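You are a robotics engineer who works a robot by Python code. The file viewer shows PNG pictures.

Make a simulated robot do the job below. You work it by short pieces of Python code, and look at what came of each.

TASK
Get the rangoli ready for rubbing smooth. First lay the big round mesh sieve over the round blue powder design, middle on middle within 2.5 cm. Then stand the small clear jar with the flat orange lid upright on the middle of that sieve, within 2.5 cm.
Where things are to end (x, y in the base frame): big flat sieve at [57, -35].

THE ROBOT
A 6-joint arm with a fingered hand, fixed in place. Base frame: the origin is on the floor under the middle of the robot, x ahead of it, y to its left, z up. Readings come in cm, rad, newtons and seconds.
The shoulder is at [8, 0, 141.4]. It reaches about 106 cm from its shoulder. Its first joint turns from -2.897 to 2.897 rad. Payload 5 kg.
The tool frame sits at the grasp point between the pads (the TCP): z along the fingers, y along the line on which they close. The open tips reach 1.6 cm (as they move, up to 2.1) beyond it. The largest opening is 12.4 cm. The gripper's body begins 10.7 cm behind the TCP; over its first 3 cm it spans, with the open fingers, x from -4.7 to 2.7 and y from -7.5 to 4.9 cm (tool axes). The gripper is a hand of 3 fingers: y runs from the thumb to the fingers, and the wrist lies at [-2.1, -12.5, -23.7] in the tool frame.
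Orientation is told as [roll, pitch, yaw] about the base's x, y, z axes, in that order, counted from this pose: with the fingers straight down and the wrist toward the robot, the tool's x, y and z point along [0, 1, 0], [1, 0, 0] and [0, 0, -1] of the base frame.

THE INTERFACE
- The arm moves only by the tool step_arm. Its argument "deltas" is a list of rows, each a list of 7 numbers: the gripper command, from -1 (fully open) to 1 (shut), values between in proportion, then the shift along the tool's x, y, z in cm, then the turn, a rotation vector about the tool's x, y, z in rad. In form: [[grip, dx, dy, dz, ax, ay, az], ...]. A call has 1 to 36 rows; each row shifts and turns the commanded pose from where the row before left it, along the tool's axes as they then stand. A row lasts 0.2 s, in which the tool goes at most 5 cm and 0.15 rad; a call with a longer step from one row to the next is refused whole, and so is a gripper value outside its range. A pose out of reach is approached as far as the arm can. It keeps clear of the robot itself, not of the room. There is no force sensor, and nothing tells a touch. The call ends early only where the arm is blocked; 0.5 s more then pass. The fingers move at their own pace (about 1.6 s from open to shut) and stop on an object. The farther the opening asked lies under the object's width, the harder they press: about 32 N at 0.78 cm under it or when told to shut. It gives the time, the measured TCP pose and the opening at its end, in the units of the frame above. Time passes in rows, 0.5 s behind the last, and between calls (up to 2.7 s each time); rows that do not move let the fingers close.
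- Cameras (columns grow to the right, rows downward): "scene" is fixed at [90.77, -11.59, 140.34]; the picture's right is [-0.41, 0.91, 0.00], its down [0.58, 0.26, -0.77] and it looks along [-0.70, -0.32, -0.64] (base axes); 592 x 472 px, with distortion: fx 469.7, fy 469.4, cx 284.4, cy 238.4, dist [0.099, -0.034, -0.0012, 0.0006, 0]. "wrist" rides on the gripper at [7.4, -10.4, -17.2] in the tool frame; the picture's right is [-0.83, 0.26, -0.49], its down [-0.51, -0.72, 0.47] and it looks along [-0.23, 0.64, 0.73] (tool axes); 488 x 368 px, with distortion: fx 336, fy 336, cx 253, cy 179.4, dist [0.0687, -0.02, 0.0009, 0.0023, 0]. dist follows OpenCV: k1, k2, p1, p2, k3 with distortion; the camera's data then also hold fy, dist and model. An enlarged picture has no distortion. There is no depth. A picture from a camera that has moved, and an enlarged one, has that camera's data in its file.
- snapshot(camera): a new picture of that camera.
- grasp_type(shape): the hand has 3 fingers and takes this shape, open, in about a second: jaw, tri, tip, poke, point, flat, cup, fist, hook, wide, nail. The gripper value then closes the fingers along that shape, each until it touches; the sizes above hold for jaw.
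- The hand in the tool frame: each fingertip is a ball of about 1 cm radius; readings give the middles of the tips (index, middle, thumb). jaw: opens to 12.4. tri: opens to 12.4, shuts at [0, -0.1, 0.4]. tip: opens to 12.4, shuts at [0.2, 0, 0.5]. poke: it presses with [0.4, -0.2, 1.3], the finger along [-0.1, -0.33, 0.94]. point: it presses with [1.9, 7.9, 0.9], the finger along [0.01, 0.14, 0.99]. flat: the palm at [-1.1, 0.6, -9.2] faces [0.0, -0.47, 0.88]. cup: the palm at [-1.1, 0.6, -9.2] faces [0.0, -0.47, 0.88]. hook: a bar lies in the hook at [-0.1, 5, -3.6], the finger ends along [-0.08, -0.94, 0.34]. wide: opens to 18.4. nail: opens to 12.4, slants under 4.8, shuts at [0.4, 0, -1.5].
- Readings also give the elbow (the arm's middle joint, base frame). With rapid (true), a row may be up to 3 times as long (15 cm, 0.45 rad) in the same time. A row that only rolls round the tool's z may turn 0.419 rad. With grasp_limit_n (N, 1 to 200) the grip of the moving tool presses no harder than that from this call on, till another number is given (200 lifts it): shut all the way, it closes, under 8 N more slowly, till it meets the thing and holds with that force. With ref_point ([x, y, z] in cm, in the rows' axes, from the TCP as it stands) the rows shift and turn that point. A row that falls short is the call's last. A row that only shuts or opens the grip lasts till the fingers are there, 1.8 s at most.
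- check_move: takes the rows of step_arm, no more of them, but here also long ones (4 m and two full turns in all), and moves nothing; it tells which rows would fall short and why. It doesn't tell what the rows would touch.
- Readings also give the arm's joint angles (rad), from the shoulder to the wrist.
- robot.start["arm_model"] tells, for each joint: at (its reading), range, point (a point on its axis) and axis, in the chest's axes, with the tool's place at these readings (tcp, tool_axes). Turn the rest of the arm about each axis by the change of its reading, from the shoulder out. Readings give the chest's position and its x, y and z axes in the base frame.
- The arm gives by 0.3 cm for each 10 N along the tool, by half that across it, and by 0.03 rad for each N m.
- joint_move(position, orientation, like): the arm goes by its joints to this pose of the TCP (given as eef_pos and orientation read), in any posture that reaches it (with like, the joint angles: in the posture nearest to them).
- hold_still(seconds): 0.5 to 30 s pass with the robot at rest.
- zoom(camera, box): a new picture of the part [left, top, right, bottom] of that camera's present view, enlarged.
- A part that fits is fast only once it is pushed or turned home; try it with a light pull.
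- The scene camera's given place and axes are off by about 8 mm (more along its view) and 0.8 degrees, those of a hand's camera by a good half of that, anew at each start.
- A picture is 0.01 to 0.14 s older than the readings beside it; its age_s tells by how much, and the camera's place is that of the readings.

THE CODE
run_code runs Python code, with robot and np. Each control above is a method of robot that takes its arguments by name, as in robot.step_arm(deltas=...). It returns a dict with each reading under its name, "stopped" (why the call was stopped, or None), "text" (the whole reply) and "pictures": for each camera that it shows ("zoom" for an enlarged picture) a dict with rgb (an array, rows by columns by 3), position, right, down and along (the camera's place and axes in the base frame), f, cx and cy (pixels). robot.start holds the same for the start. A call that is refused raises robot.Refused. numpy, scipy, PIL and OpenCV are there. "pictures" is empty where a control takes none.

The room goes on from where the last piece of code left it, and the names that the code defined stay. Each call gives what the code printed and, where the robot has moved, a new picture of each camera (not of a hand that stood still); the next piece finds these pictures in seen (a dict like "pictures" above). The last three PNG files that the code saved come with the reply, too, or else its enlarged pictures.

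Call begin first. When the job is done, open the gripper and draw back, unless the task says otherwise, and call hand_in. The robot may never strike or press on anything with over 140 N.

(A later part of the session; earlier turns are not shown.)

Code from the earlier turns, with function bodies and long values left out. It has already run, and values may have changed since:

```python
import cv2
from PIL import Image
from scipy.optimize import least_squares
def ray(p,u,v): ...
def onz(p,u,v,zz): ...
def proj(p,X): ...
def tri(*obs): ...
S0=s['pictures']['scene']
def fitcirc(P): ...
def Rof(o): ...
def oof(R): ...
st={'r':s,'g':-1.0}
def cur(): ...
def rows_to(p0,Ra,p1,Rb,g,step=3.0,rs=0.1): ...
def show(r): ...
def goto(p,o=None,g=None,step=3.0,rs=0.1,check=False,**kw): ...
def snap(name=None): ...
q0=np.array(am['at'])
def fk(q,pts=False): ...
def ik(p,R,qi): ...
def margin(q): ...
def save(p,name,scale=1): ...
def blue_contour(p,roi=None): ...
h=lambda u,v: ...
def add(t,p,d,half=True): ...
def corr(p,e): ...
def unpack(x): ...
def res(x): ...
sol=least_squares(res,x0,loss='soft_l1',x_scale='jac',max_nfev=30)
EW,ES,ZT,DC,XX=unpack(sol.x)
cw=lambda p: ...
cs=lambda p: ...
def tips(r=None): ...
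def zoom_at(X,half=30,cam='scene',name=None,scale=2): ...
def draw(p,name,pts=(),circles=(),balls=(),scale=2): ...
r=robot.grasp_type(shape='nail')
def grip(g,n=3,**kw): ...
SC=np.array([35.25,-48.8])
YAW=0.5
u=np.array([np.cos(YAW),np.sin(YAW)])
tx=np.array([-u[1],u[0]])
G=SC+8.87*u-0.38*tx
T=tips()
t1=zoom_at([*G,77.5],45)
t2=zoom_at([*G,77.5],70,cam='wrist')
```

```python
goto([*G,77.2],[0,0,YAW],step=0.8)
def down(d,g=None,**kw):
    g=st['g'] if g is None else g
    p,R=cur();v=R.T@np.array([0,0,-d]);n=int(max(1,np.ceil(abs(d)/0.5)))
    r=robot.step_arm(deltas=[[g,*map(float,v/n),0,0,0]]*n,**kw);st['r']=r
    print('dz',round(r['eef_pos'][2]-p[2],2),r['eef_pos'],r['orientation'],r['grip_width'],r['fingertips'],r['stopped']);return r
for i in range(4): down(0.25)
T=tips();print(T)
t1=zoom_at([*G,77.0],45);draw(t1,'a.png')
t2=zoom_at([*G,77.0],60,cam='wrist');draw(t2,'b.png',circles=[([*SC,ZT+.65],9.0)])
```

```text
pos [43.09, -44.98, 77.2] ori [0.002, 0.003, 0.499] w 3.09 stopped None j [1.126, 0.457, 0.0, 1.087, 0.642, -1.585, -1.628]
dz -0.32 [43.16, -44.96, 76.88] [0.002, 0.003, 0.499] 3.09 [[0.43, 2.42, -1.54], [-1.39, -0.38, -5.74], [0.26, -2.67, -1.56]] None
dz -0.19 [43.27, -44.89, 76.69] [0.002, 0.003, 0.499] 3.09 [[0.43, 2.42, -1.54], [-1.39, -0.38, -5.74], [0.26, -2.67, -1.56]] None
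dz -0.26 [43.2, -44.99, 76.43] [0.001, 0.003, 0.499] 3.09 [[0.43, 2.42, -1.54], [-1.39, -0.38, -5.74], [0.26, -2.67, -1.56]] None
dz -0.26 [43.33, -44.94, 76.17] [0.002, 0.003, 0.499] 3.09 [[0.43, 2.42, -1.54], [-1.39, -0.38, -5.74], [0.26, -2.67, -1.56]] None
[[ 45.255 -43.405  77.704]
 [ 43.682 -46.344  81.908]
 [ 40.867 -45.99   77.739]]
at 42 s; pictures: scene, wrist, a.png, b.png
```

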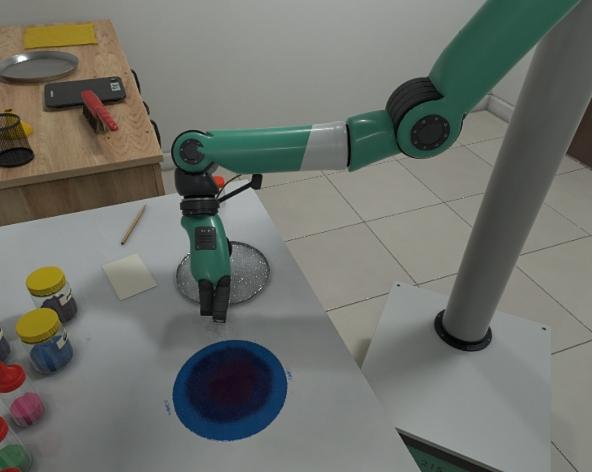

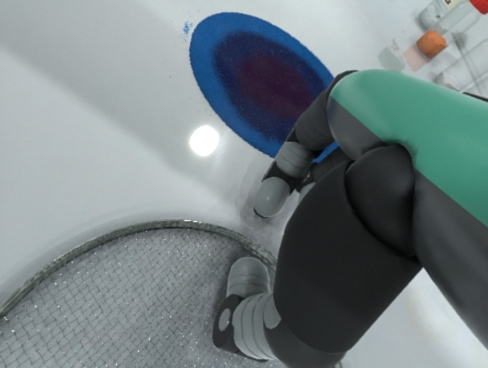

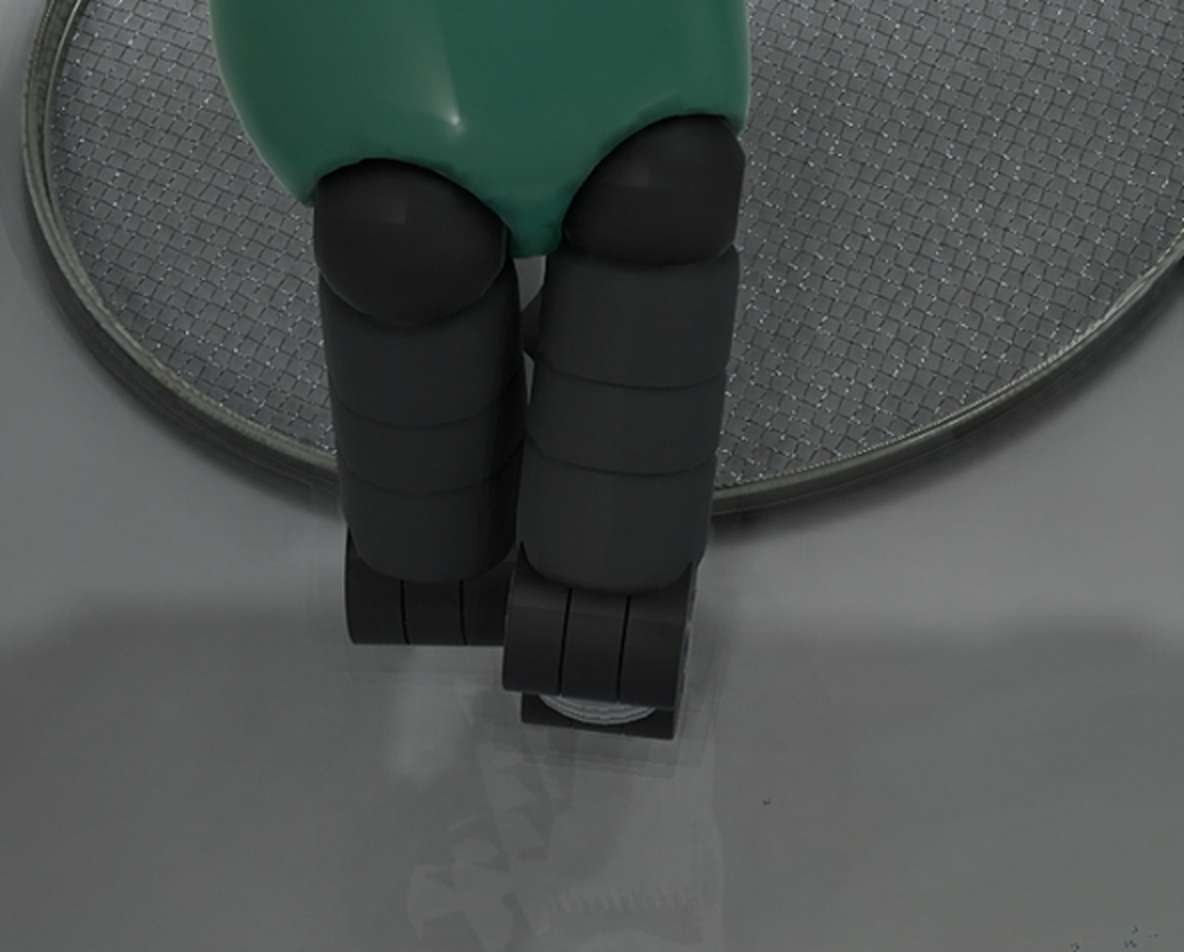

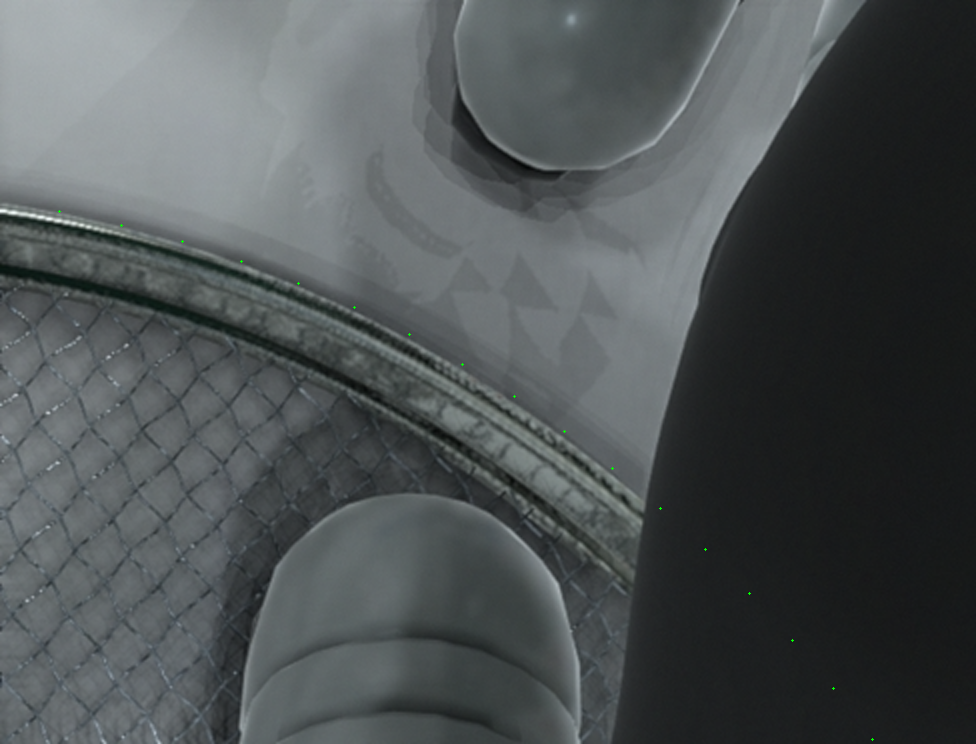

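```python
f0=np.array(st['r']['fingertips']);cum=0;z0=st['r']['eef_pos'][2]
for i in range(7):
    r=down(0.15);cum+=0.15
    lag=r['eef_pos'][2]-(z0-cum);df=np.abs(np.array(r['fingertips'])-f0).max()
    print('   lag',round(lag,2),'df',round(df,2))
    if lag>0.15 or df>0.05: break
t2=zoom_at([*G,77.0],60,cam='wrist');draw(t2,'b.png',circles=[([*SC,ZT+.65],9.0)])
```

```text
dz -0.12 [43.25, -44.89, 76.05] [0.002, 0.003, 0.499] 3.09 [[0.43, 2.42, -1.54], [-1.39, -0.38, -5.74], [0.26, -2.67, -1.56]] None
   lag 0.03 df 0.0
dz -0.18 [43.14, -44.85, 75.87] [0.002, 0.003, 0.499] 3.09 [[0.43, 2.42, -1.54], [-1.39, -0.38, -5.74], [0.26, -2.67, -1.56]] None
   lag 0.0 df 0.0
dz -0.22 [43.27, -44.98, 75.65] [0.002, 0.003, 0.499] 3.09 [[0.43, 2.42, -1.54], [-1.39, -0.38, -5.74], [0.26, -2.67, -1.56]] None
   lag -0.07 df 0.0
dz -0.06 [43.14, -44.97, 75.59] [0.002, 0.003, 0.499] 3.09 [[0.43, 2.42, -1.54], [-1.39, -0.38, -5.74], [0.26, -2.67, -1.56]] None
   lag 0.02 df 0.0
dz -0.05 [43.1, -44.92, 75.54] [0.001, 0.004, 0.499] 3.1 [[0.43, 2.42, -1.54], [-1.39, -0.38, -5.74], [0.3, -2.62, -1.56]] None
   lag 0.12 df 0.05
dz -0.04 [43.13, -45.07, 75.5] [0.002, 0.003, 0.499] 3.12 [[0.43, 2.42, -1.54], [-1.39, -0.38, -5.74], [0.28, -2.53, -1.66]] None
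   lag 0.23 df 0.14
at 45 s; pictures: scene, wrist, b.png
```

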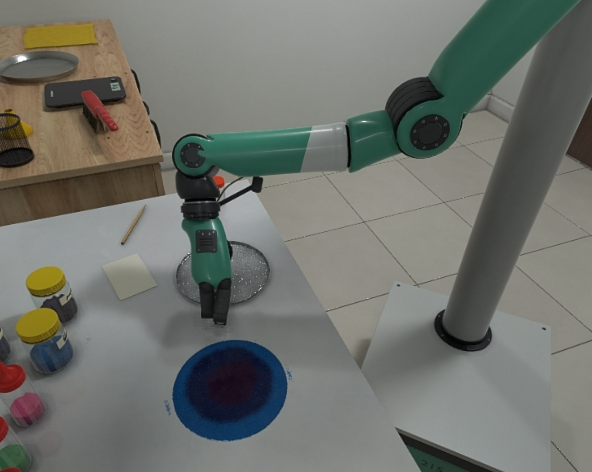

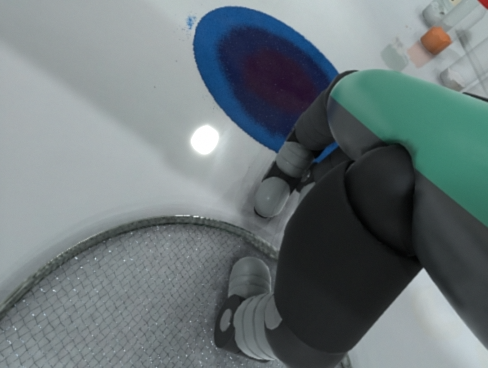

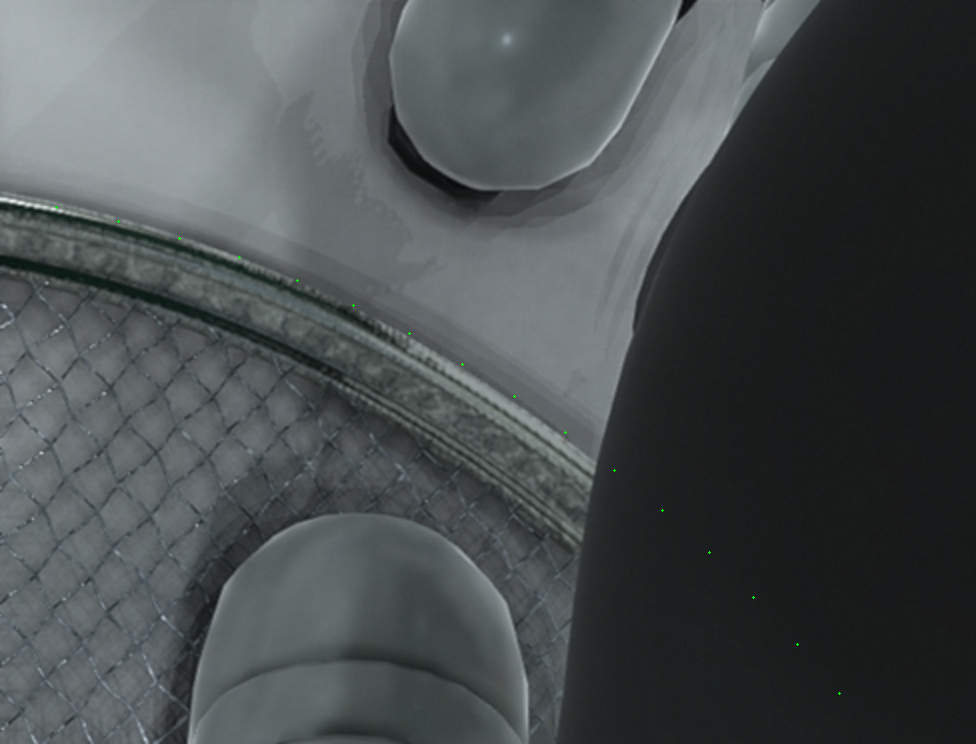

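```python
down(-0.28)
grip(0.78,n=3)
t2=zoom_at([*G,77.0],50,cam='wrist');draw(t2,'a.png')
down(0.15)
grip(1.0,n=6,grasp_limit_n=20)
t2=zoom_at([*G,77.0],50,cam='wrist');draw(t2,'b.png')
t1=zoom_at([*SC,77.0],65);draw(t1,'c.png',circles=[([*SC,ZT+.65],9.0)])
```

```text
dz 0.02 [43.13, -45.07, 75.52] [0.002, 0.004, 0.499] 3.16 [[0.45, 2.64, -1.47], [-1.39, -0.38, -5.74], [0.28, -2.53, -1.66]] None
g 0.78 w 1.27 [[0.51, 1.68, -1.47], [-1.39, -0.38, -5.74], [0.25, -1.61, -1.73]] [43.14, -45.08, 75.52] [0.002, 0.003, 0.499] None
dz -0.01 [43.1, -44.99, 75.51] [0.001, 0.003, 0.499] 1.38 [[0.51, 1.68, -1.47], [-1.39, -0.38, -5.74], [0.25, -1.61, -1.73]] None
g 1.0 w 0.0 [[0.59, 0.82, -1.48], [-1.33, -0.36, -6.13], [0.3, -1.14, -1.75]] [43.12, -44.98, 75.47] [0.002, 0.003, 0.499] None
at 50 s; pictures: scene, wrist, a.png, b.png, c.png
```

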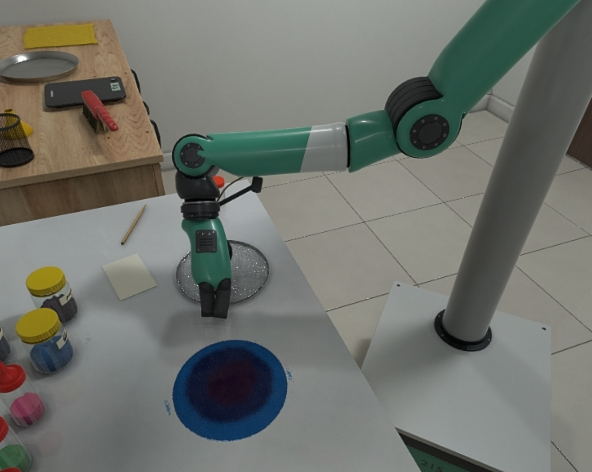

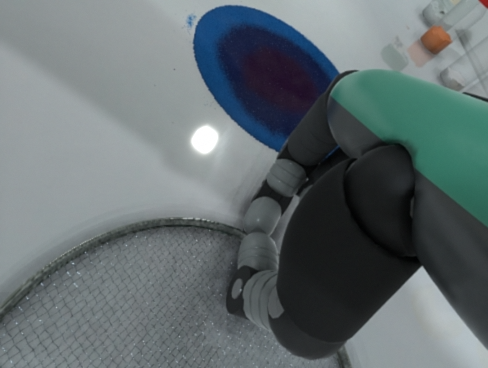

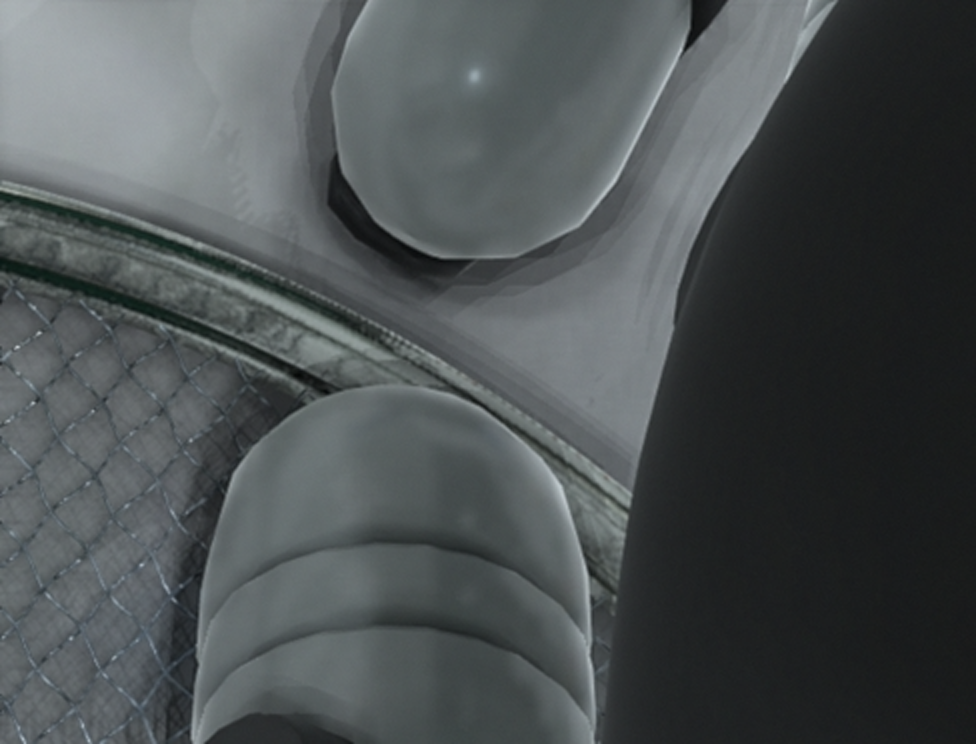

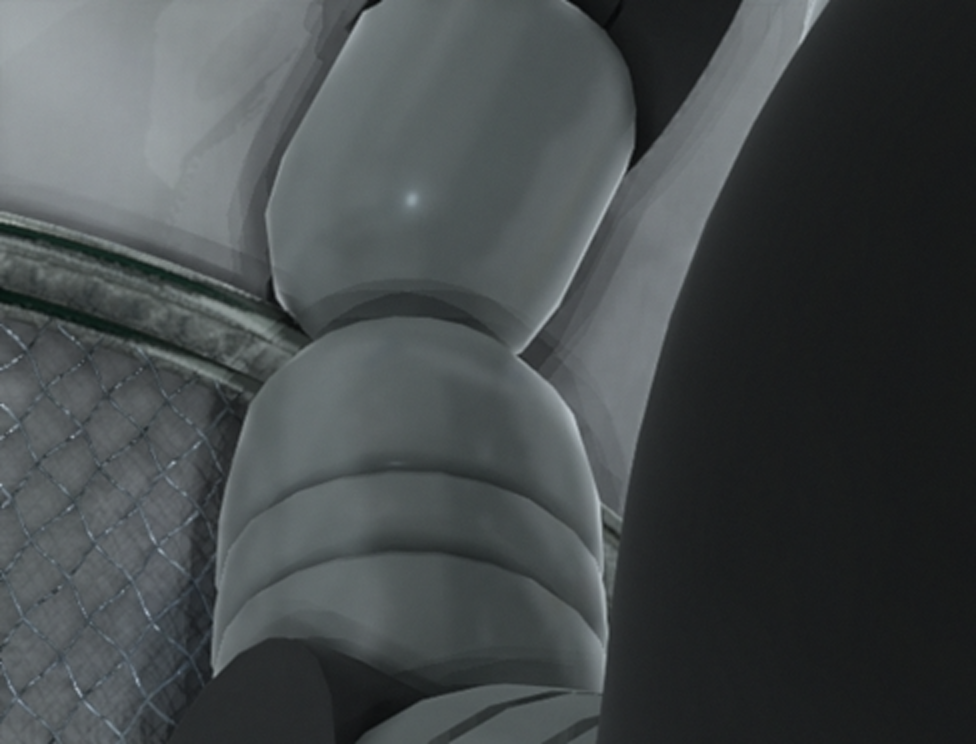

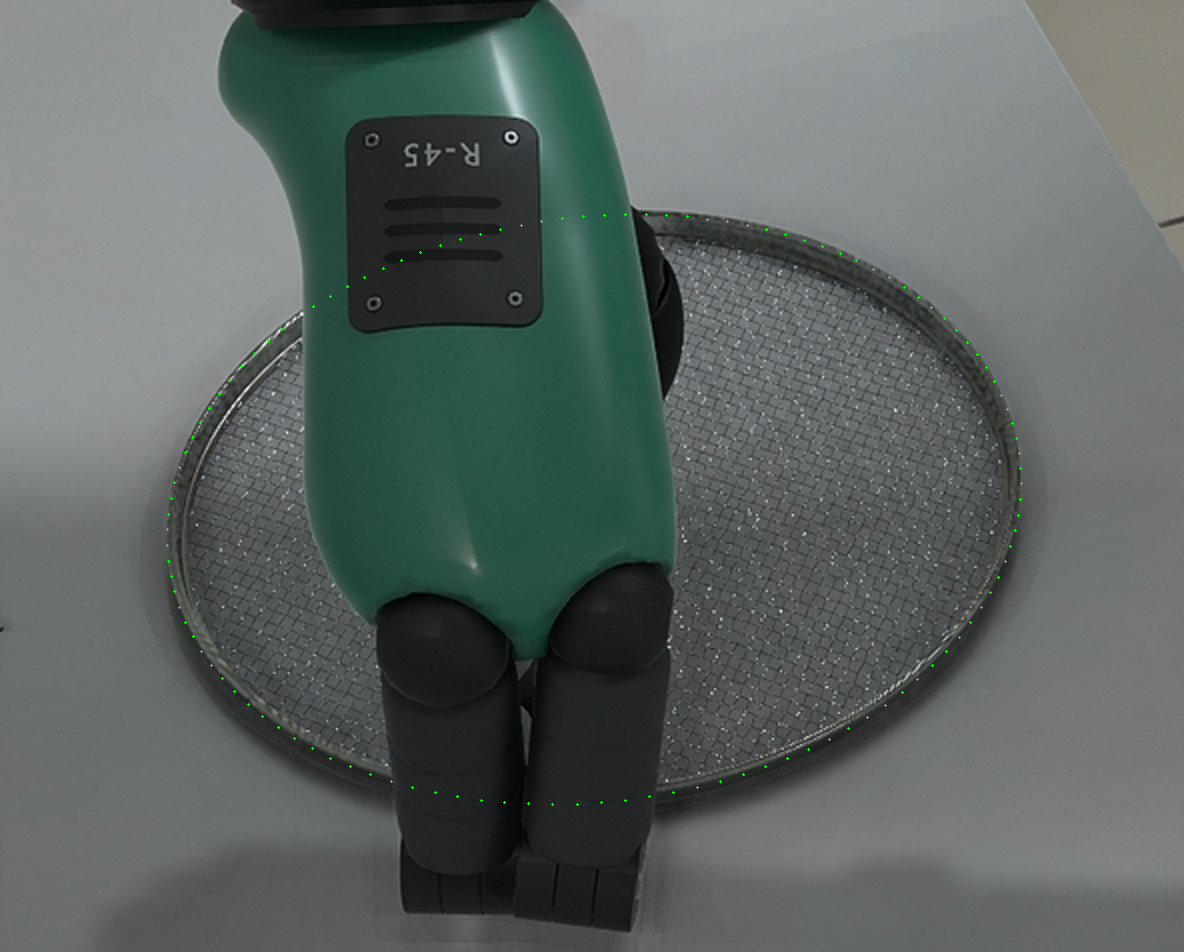

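```python
down(-0.6);down(-0.8)
t2=zoom_at([*G,78.0],90,cam='wrist');draw(t2,'b.png')
t1=zoom_at([*SC,77.0],65);draw(t1,'c.png',circles=[([*SC,ZT+.65],9.0)])
```

```text
dz 0.55 [43.01, -44.97, 76.02] [0.002, 0.003, 0.499] 0.0 [[0.67, 0.73, -1.46], [-1.28, -0.34, -6.48], [0.3, -1.14, -1.75]] None
dz 0.73 [43.17, -44.88, 76.75] [0.002, 0.003, 0.499] 0.0 [[0.67, 0.73, -1.46], [-1.36, -0.34, -7.07], [0.33, -1.02, -1.63]] None
at 51 s; pictures: scene, wrist, b.png, c.png
```

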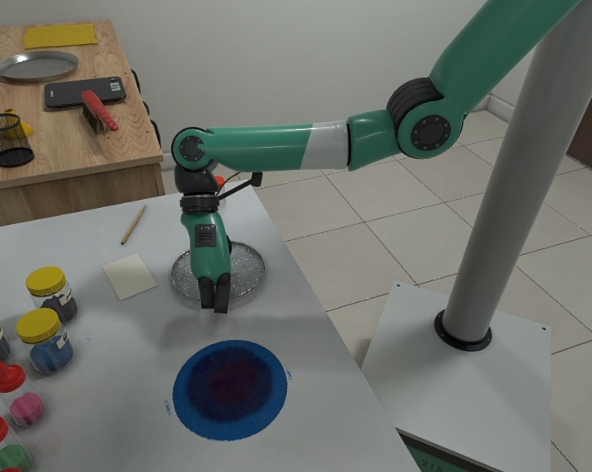

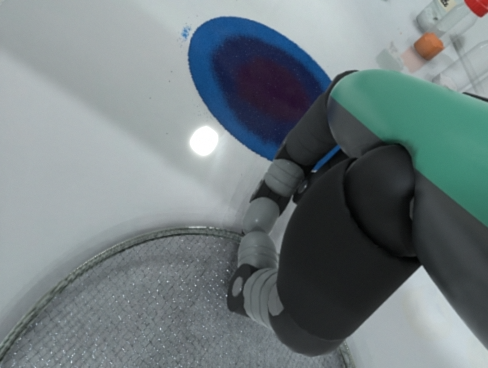

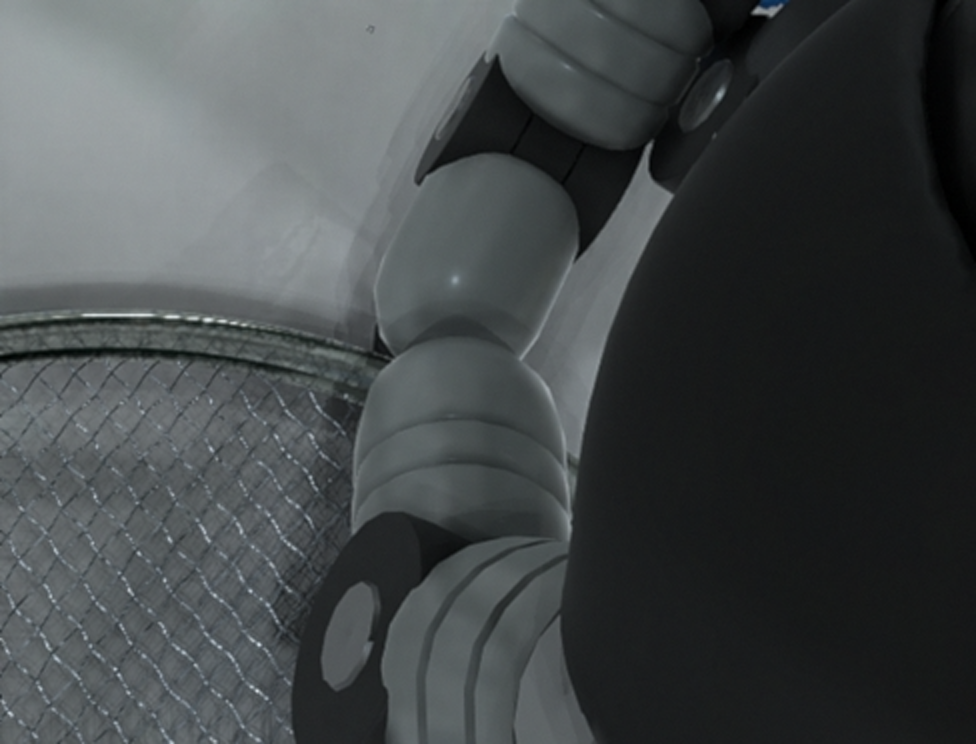

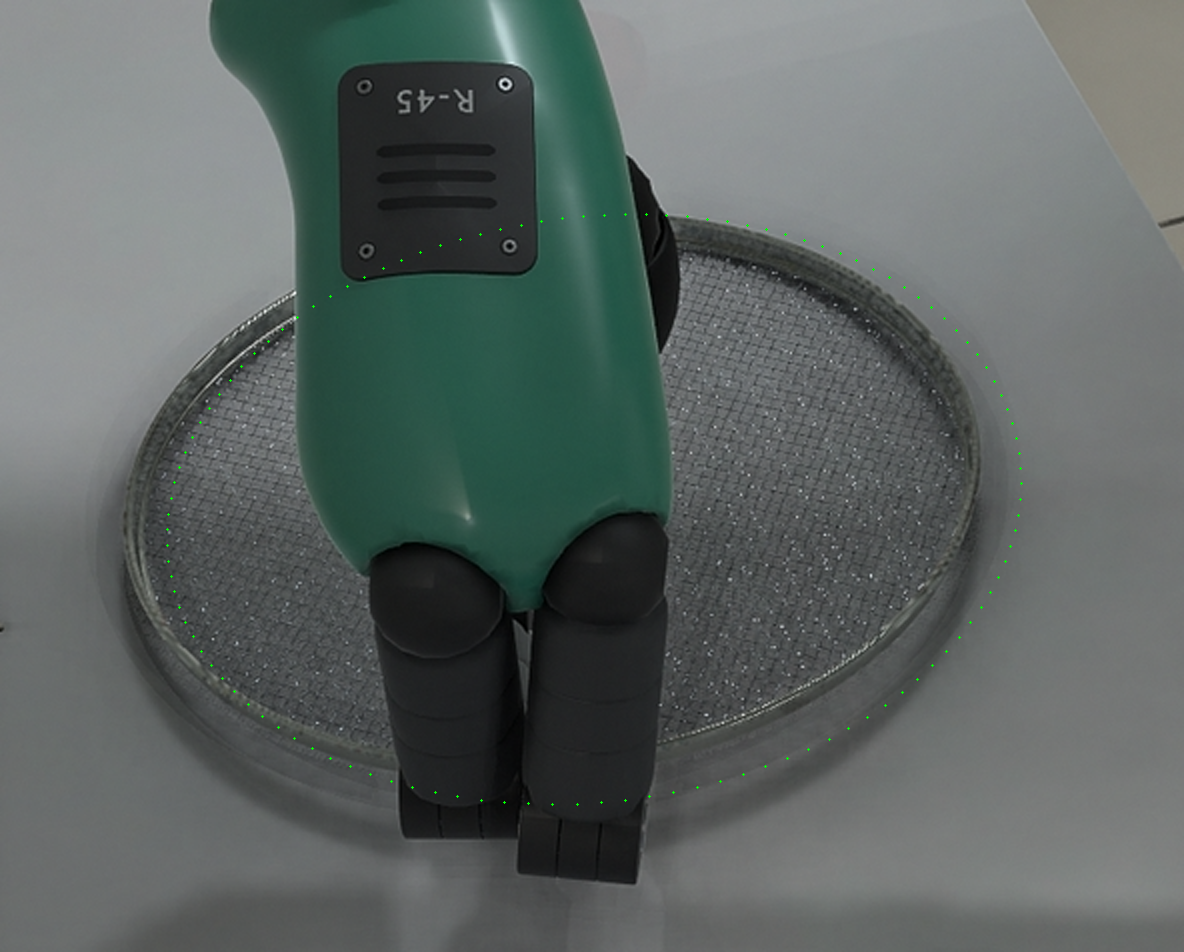

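```python
down(-0.8);down(-0.8)
t2=cw(robot.snapshot(camera='wrist')['pictures']['wrist']);draw(t2,'b.png')
t1=zoom_at([*SC,77.0],65);draw(t1,'c.png',circles=[([*SC,ZT+.65],9.0)])
```

```text
dz 0.8 [43.17, -45.03, 77.55] [0.001, 0.003, 0.499] 0.0 [[0.67, 0.73, -1.46], [-1.36, -0.34, -7.07], [0.33, -1.02, -1.63]] None
dz 0.88 [43.1, -44.93, 78.43] [0.001, 0.003, 0.499] 0.0 [[0.67, 0.73, -1.46], [-1.36, -0.34, -7.07], [0.33, -1.02, -1.63]] None
at 53 s; pictures: scene, wrist, b.png, c.png
```

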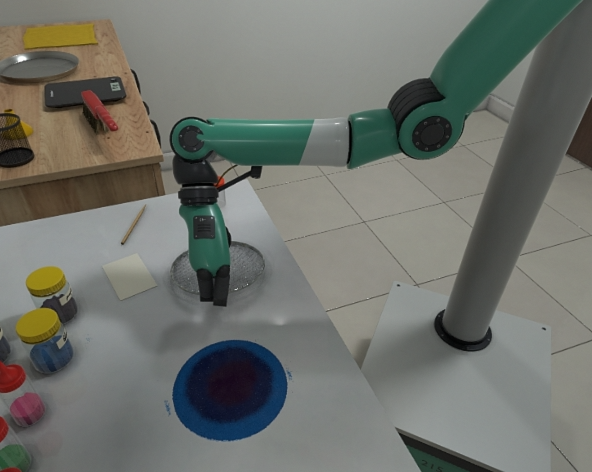

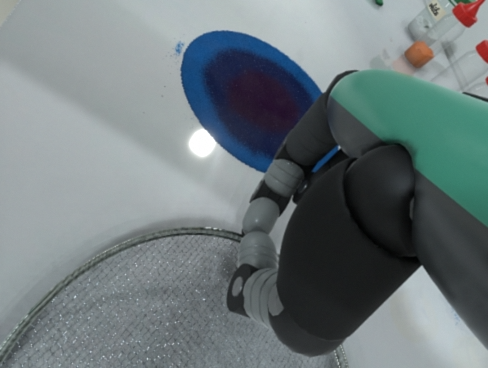

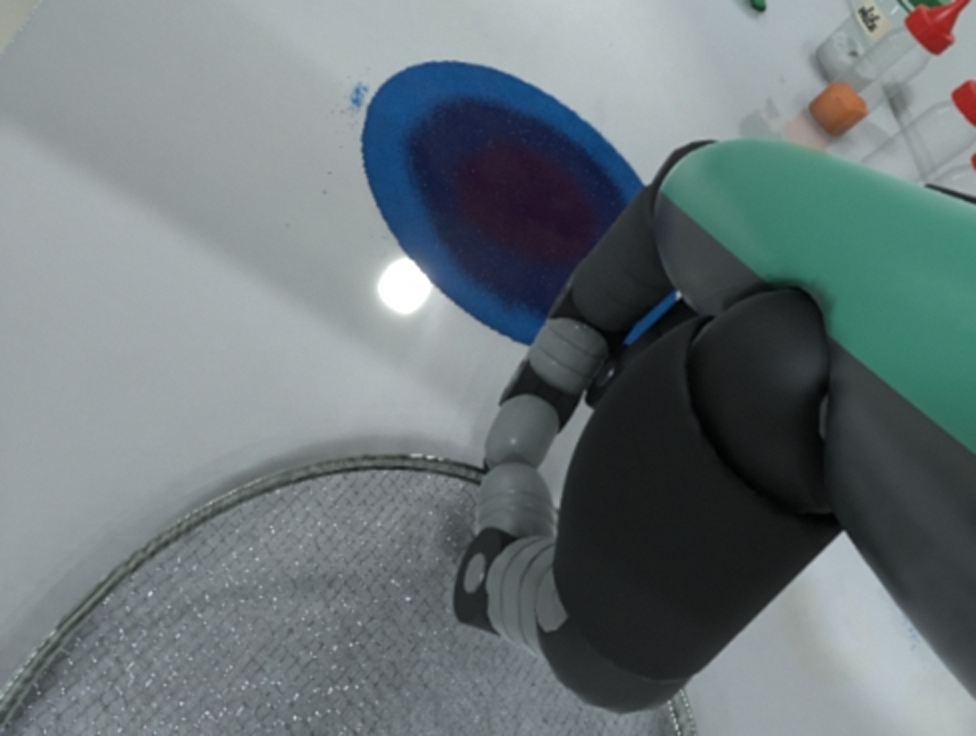

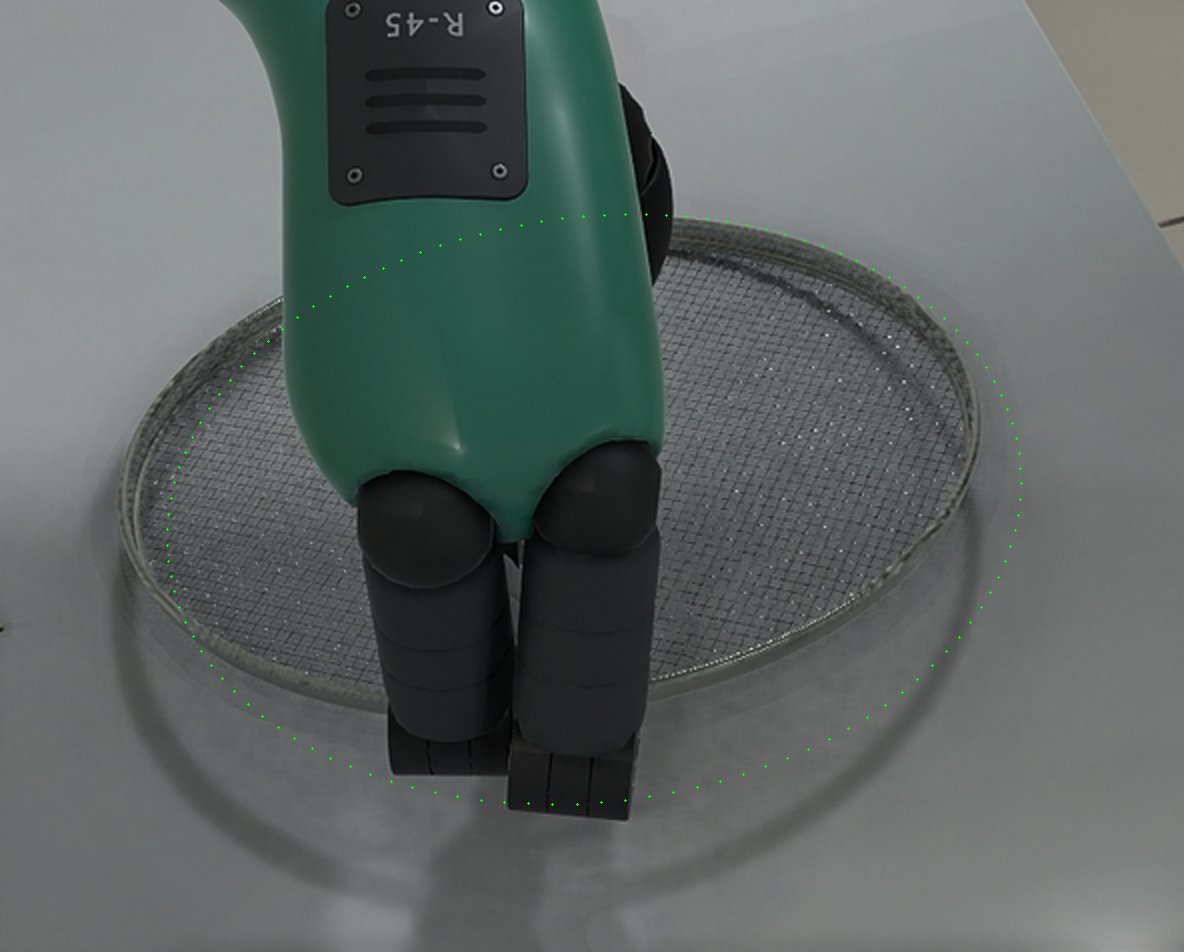

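```python
def res2(x): return np.r_[res(x),(x[12]-75.92)/0.08]
sol2=least_squares(res2,sol.x,loss='soft_l1',x_scale='jac',max_nfev=15)
EWo,ESo=EW,ES
print(unpack(sol2.x)[:4],unpack(sol2.x)[4]['lid'])
def fit3(obsl,c0,R=8.95,n0=(0,0),extra=None):
    def f(x):
        c=x[:3];n=np.array([x[3],x[4],1.]);n/=np.linalg.norm(n);r=[]
        for p,pts in obsl:
            for uv in pts:
                o,d=ray(p,*uv);P=o+d*((c-o)@n)/(d@n);r.append(np.linalg.norm(P-c)-R)
        if extra: r+=extra(c,n)
        return np.array(r)
    so=least_squares(f,np.r_[c0,n0]);return so.x,np.std(so.fun)
ps=[h(*a) for a in [(700,218),(800,238),(900,285),(960,352),(980,415),(120,500),(140,425),(200,352),(270,303)]]
pw=[h(*a) for a in [(10,690),(100,585),(200,505),(300,465),(400,454),(470,463),(693,720)]]
x,e=fit3([(t1,ps),(t2,pw)],[35.6,-49.6,78],n0=(-.14,-.07));print(x,e)
```

```text
(array([ 0.292,  0.057,  0.256, -0.005, -0.001, -0.005]), array([ 0.323,  0.501, -0.233, -0.005,  0.008,  0.001]), np.float64(75.92726617299284), array([ 56.456, -35.224,   8.622])) [ 15.831 -61.078  82.525]
[ 35.562 -49.508  78.158  -0.116  -0.089] 0.03543071823901956
at 53 s; pictures: none, as the robot has not moved
```

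```python
EW,ES,ZT,DC,XX=unpack(sol2.x)
print('orange bottle',onz(t2,*h(836,115),ZT+1),'white jar',onz(t2,*h(845,55),ZT+1),'green',onz(t2,*h(758,5),ZT))
p,R=cur();D=np.array([56.5-35.56,-35.2+49.51,0])
goto(p+0.5*D,None,step=0.8)
print(st['r']['fingertips'])
t2=cw(robot.snapshot(camera='wrist')['pictures']['wrist']);draw(t2,'b.png')
C=x[:3]+0.5*D
t1=zoom_at(C,75);draw(t1,'c.png')
```

```text
orange bottle [ 93.791 -38.213  76.927] white jar [106.313 -33.318  76.927] green [100.176 -25.315  75.927]
pos [53.56, -37.78, 78.35] ori [0.0, -0.003, 0.502] w 0.0 stopped None j [0.908, 0.436, 0.0, 1.154, 0.642, -1.489, -1.429]
[[0.67, 0.73, -1.46], [-1.36, -0.34, -7.07], [0.33, -1.02, -1.63]]
at 56 s; pictures: scene, wrist, b.png, c.png
```

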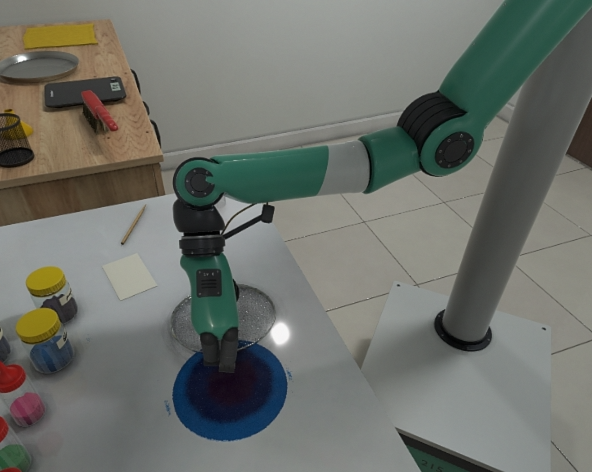

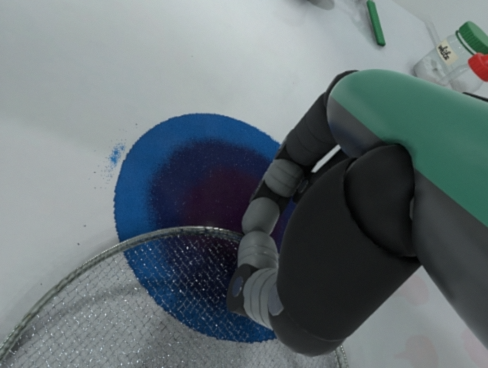

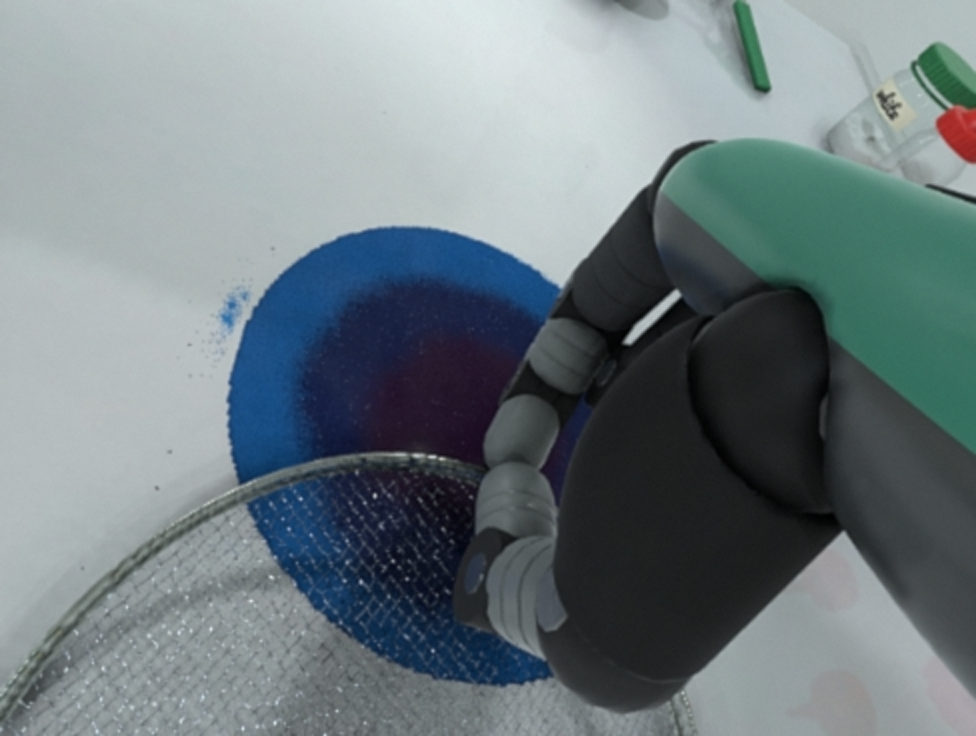

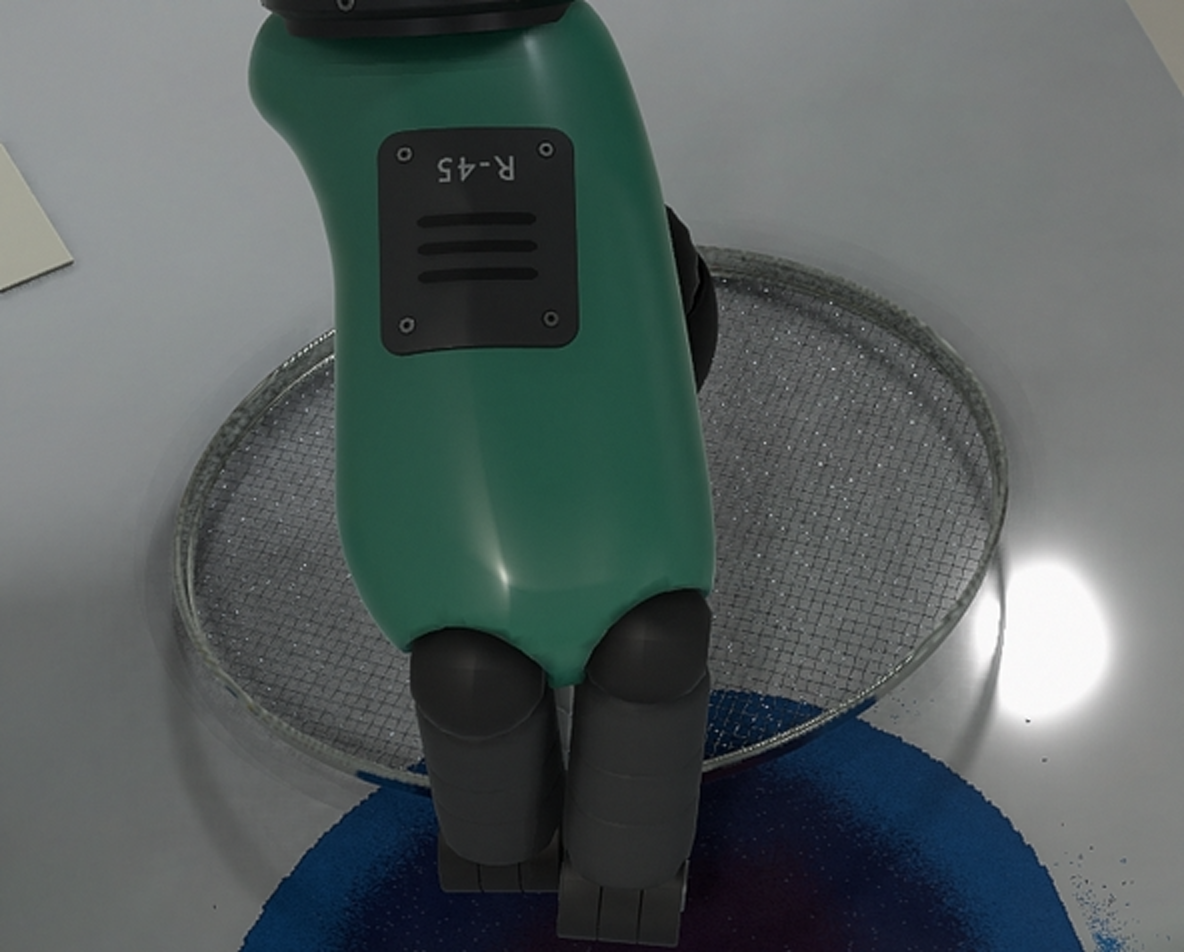

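```python
goto(p+0.96*D,None,step=0.8)
print(st['r']['fingertips'])
t2=cw(robot.snapshot(camera='wrist')['pictures']['wrist']);draw(t2,'b.png')
C=x[:3]+0.96*D
t1=zoom_at(C,80);draw(t1,'c.png')
```

```text
pos [63.25, -31.05, 78.49] ori [0.002, -0.003, 0.502] w 0.0 stopped None j [0.71, 0.489, 0.0, 1.072, 0.62, -1.349, -1.286]
[[0.67, 0.73, -1.46], [-1.36, -0.34, -7.07], [0.33, -1.02, -1.63]]
at 60 s; pictures: scene, wrist, b.png, c.png
```

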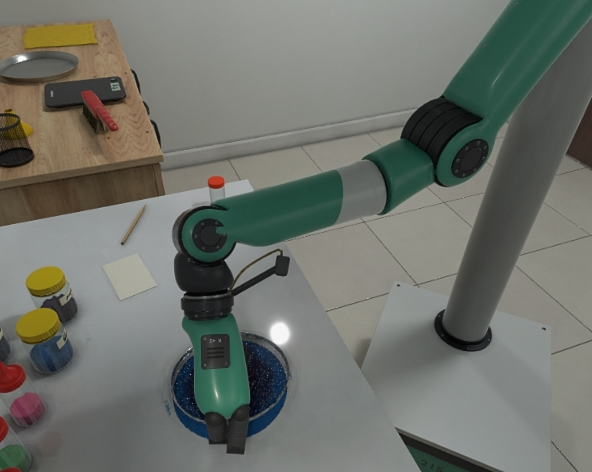

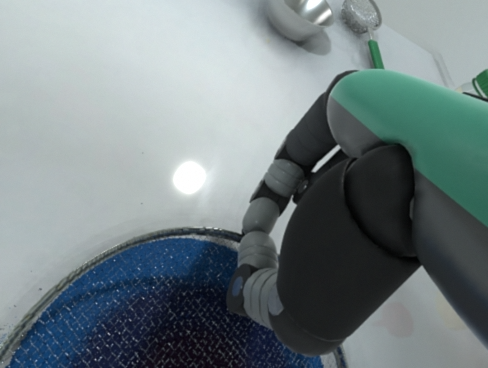

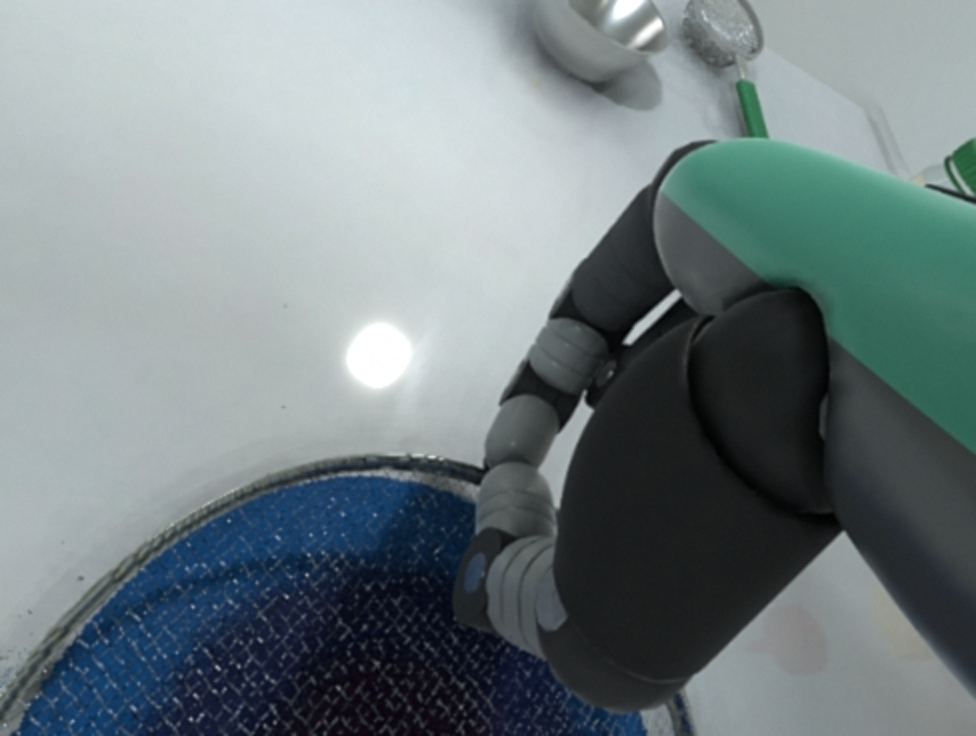

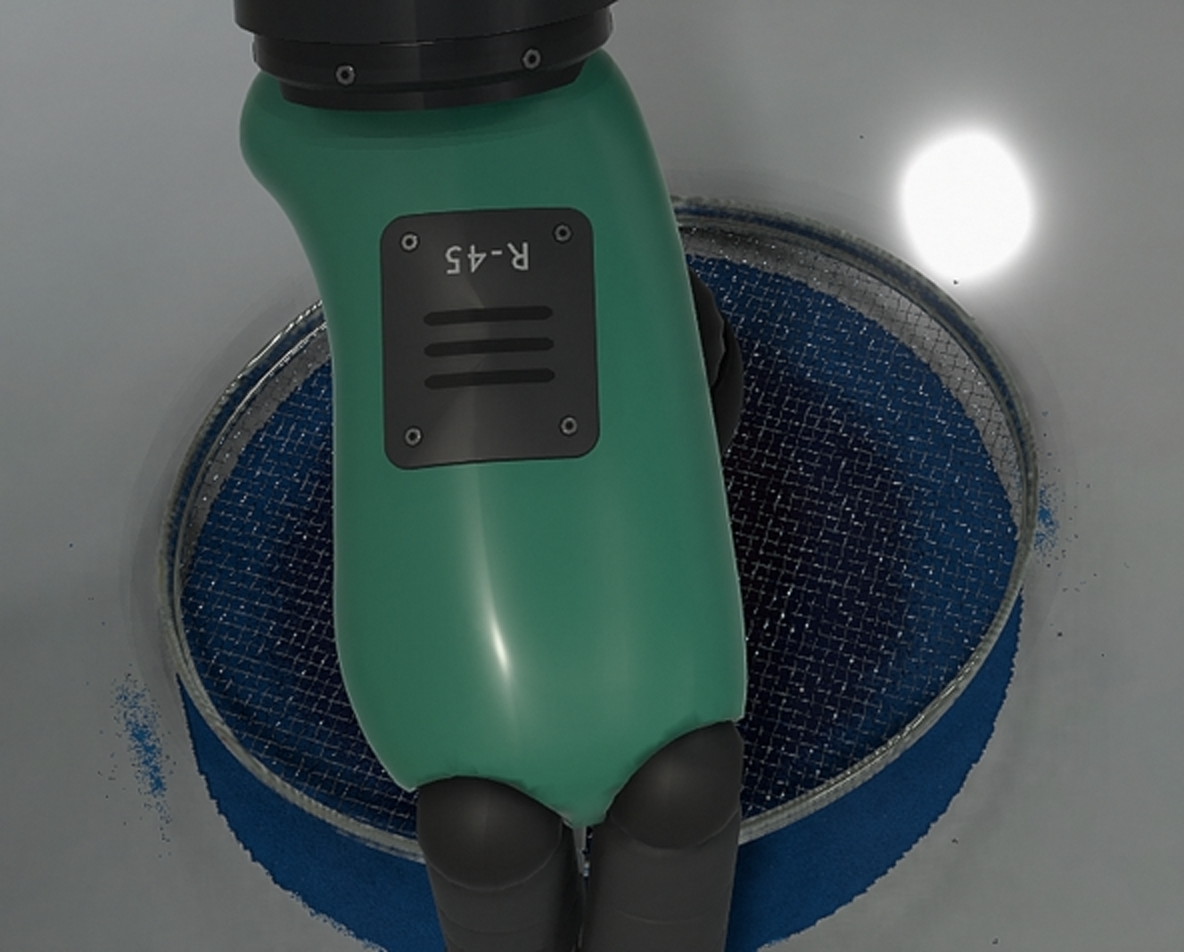

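```python
ps=[h(*a) for a in [(690,197),(800,220),(900,270),(980,346),(1025,425),(1038,490),(158,570),(178,465),(230,382),(310,305)]]
pw=[h(*a) for a in [(10,690),(100,585),(200,505),(300,465),(400,454),(470,463),(693,720)]]
x2,e=fit3([(t1,ps),(t2,pw)],[55.6,-35.6,78],n0=(-.14,-.07));print(x2,e)
d=np.array([56.5,-35.2])-x2[:2];print(d)
if np.linalg.norm(d)<1.6:
    p1,_=cur()
    goto(p1+np.r_[d,0],None,step=0.4)
    p1,_=cur()
    goto([p1[0],p1[1],76.2],None,step=0.4)
    print(st['r']['fingertips'])
    t2=cw(robot.snapshot(camera='wrist')['pictures']['wrist']);draw(t2,'b.png')
    t1=zoom_at([56.5,-35.2,76.5],80);draw(t1,'c.png',circles=[([56.5,-35.2,ZT+.8],9.0)])
```

```text
[ 55.876 -35.493  77.967  -0.111  -0.058] 0.0350564868980517
[0.624 0.293]
pos [63.86, -30.65, 78.5] ori [0.0, -0.005, 0.502] w 0.0 stopped None j [0.7, 0.497, 0.0, 1.056, 0.62, -1.337, -1.281]
pos [63.71, -30.84, 76.22] ori [0.0, -0.005, 0.502] w 0.0 stopped None j [0.702, 0.508, 0.0, 0.976, 0.632, -1.281, -1.325]
[[0.67, 0.73, -1.46], [-1.36, -0.34, -7.07], [0.31, -1.06, -1.68]]
at 62 s; pictures: scene, wrist, b.png, c.png
```

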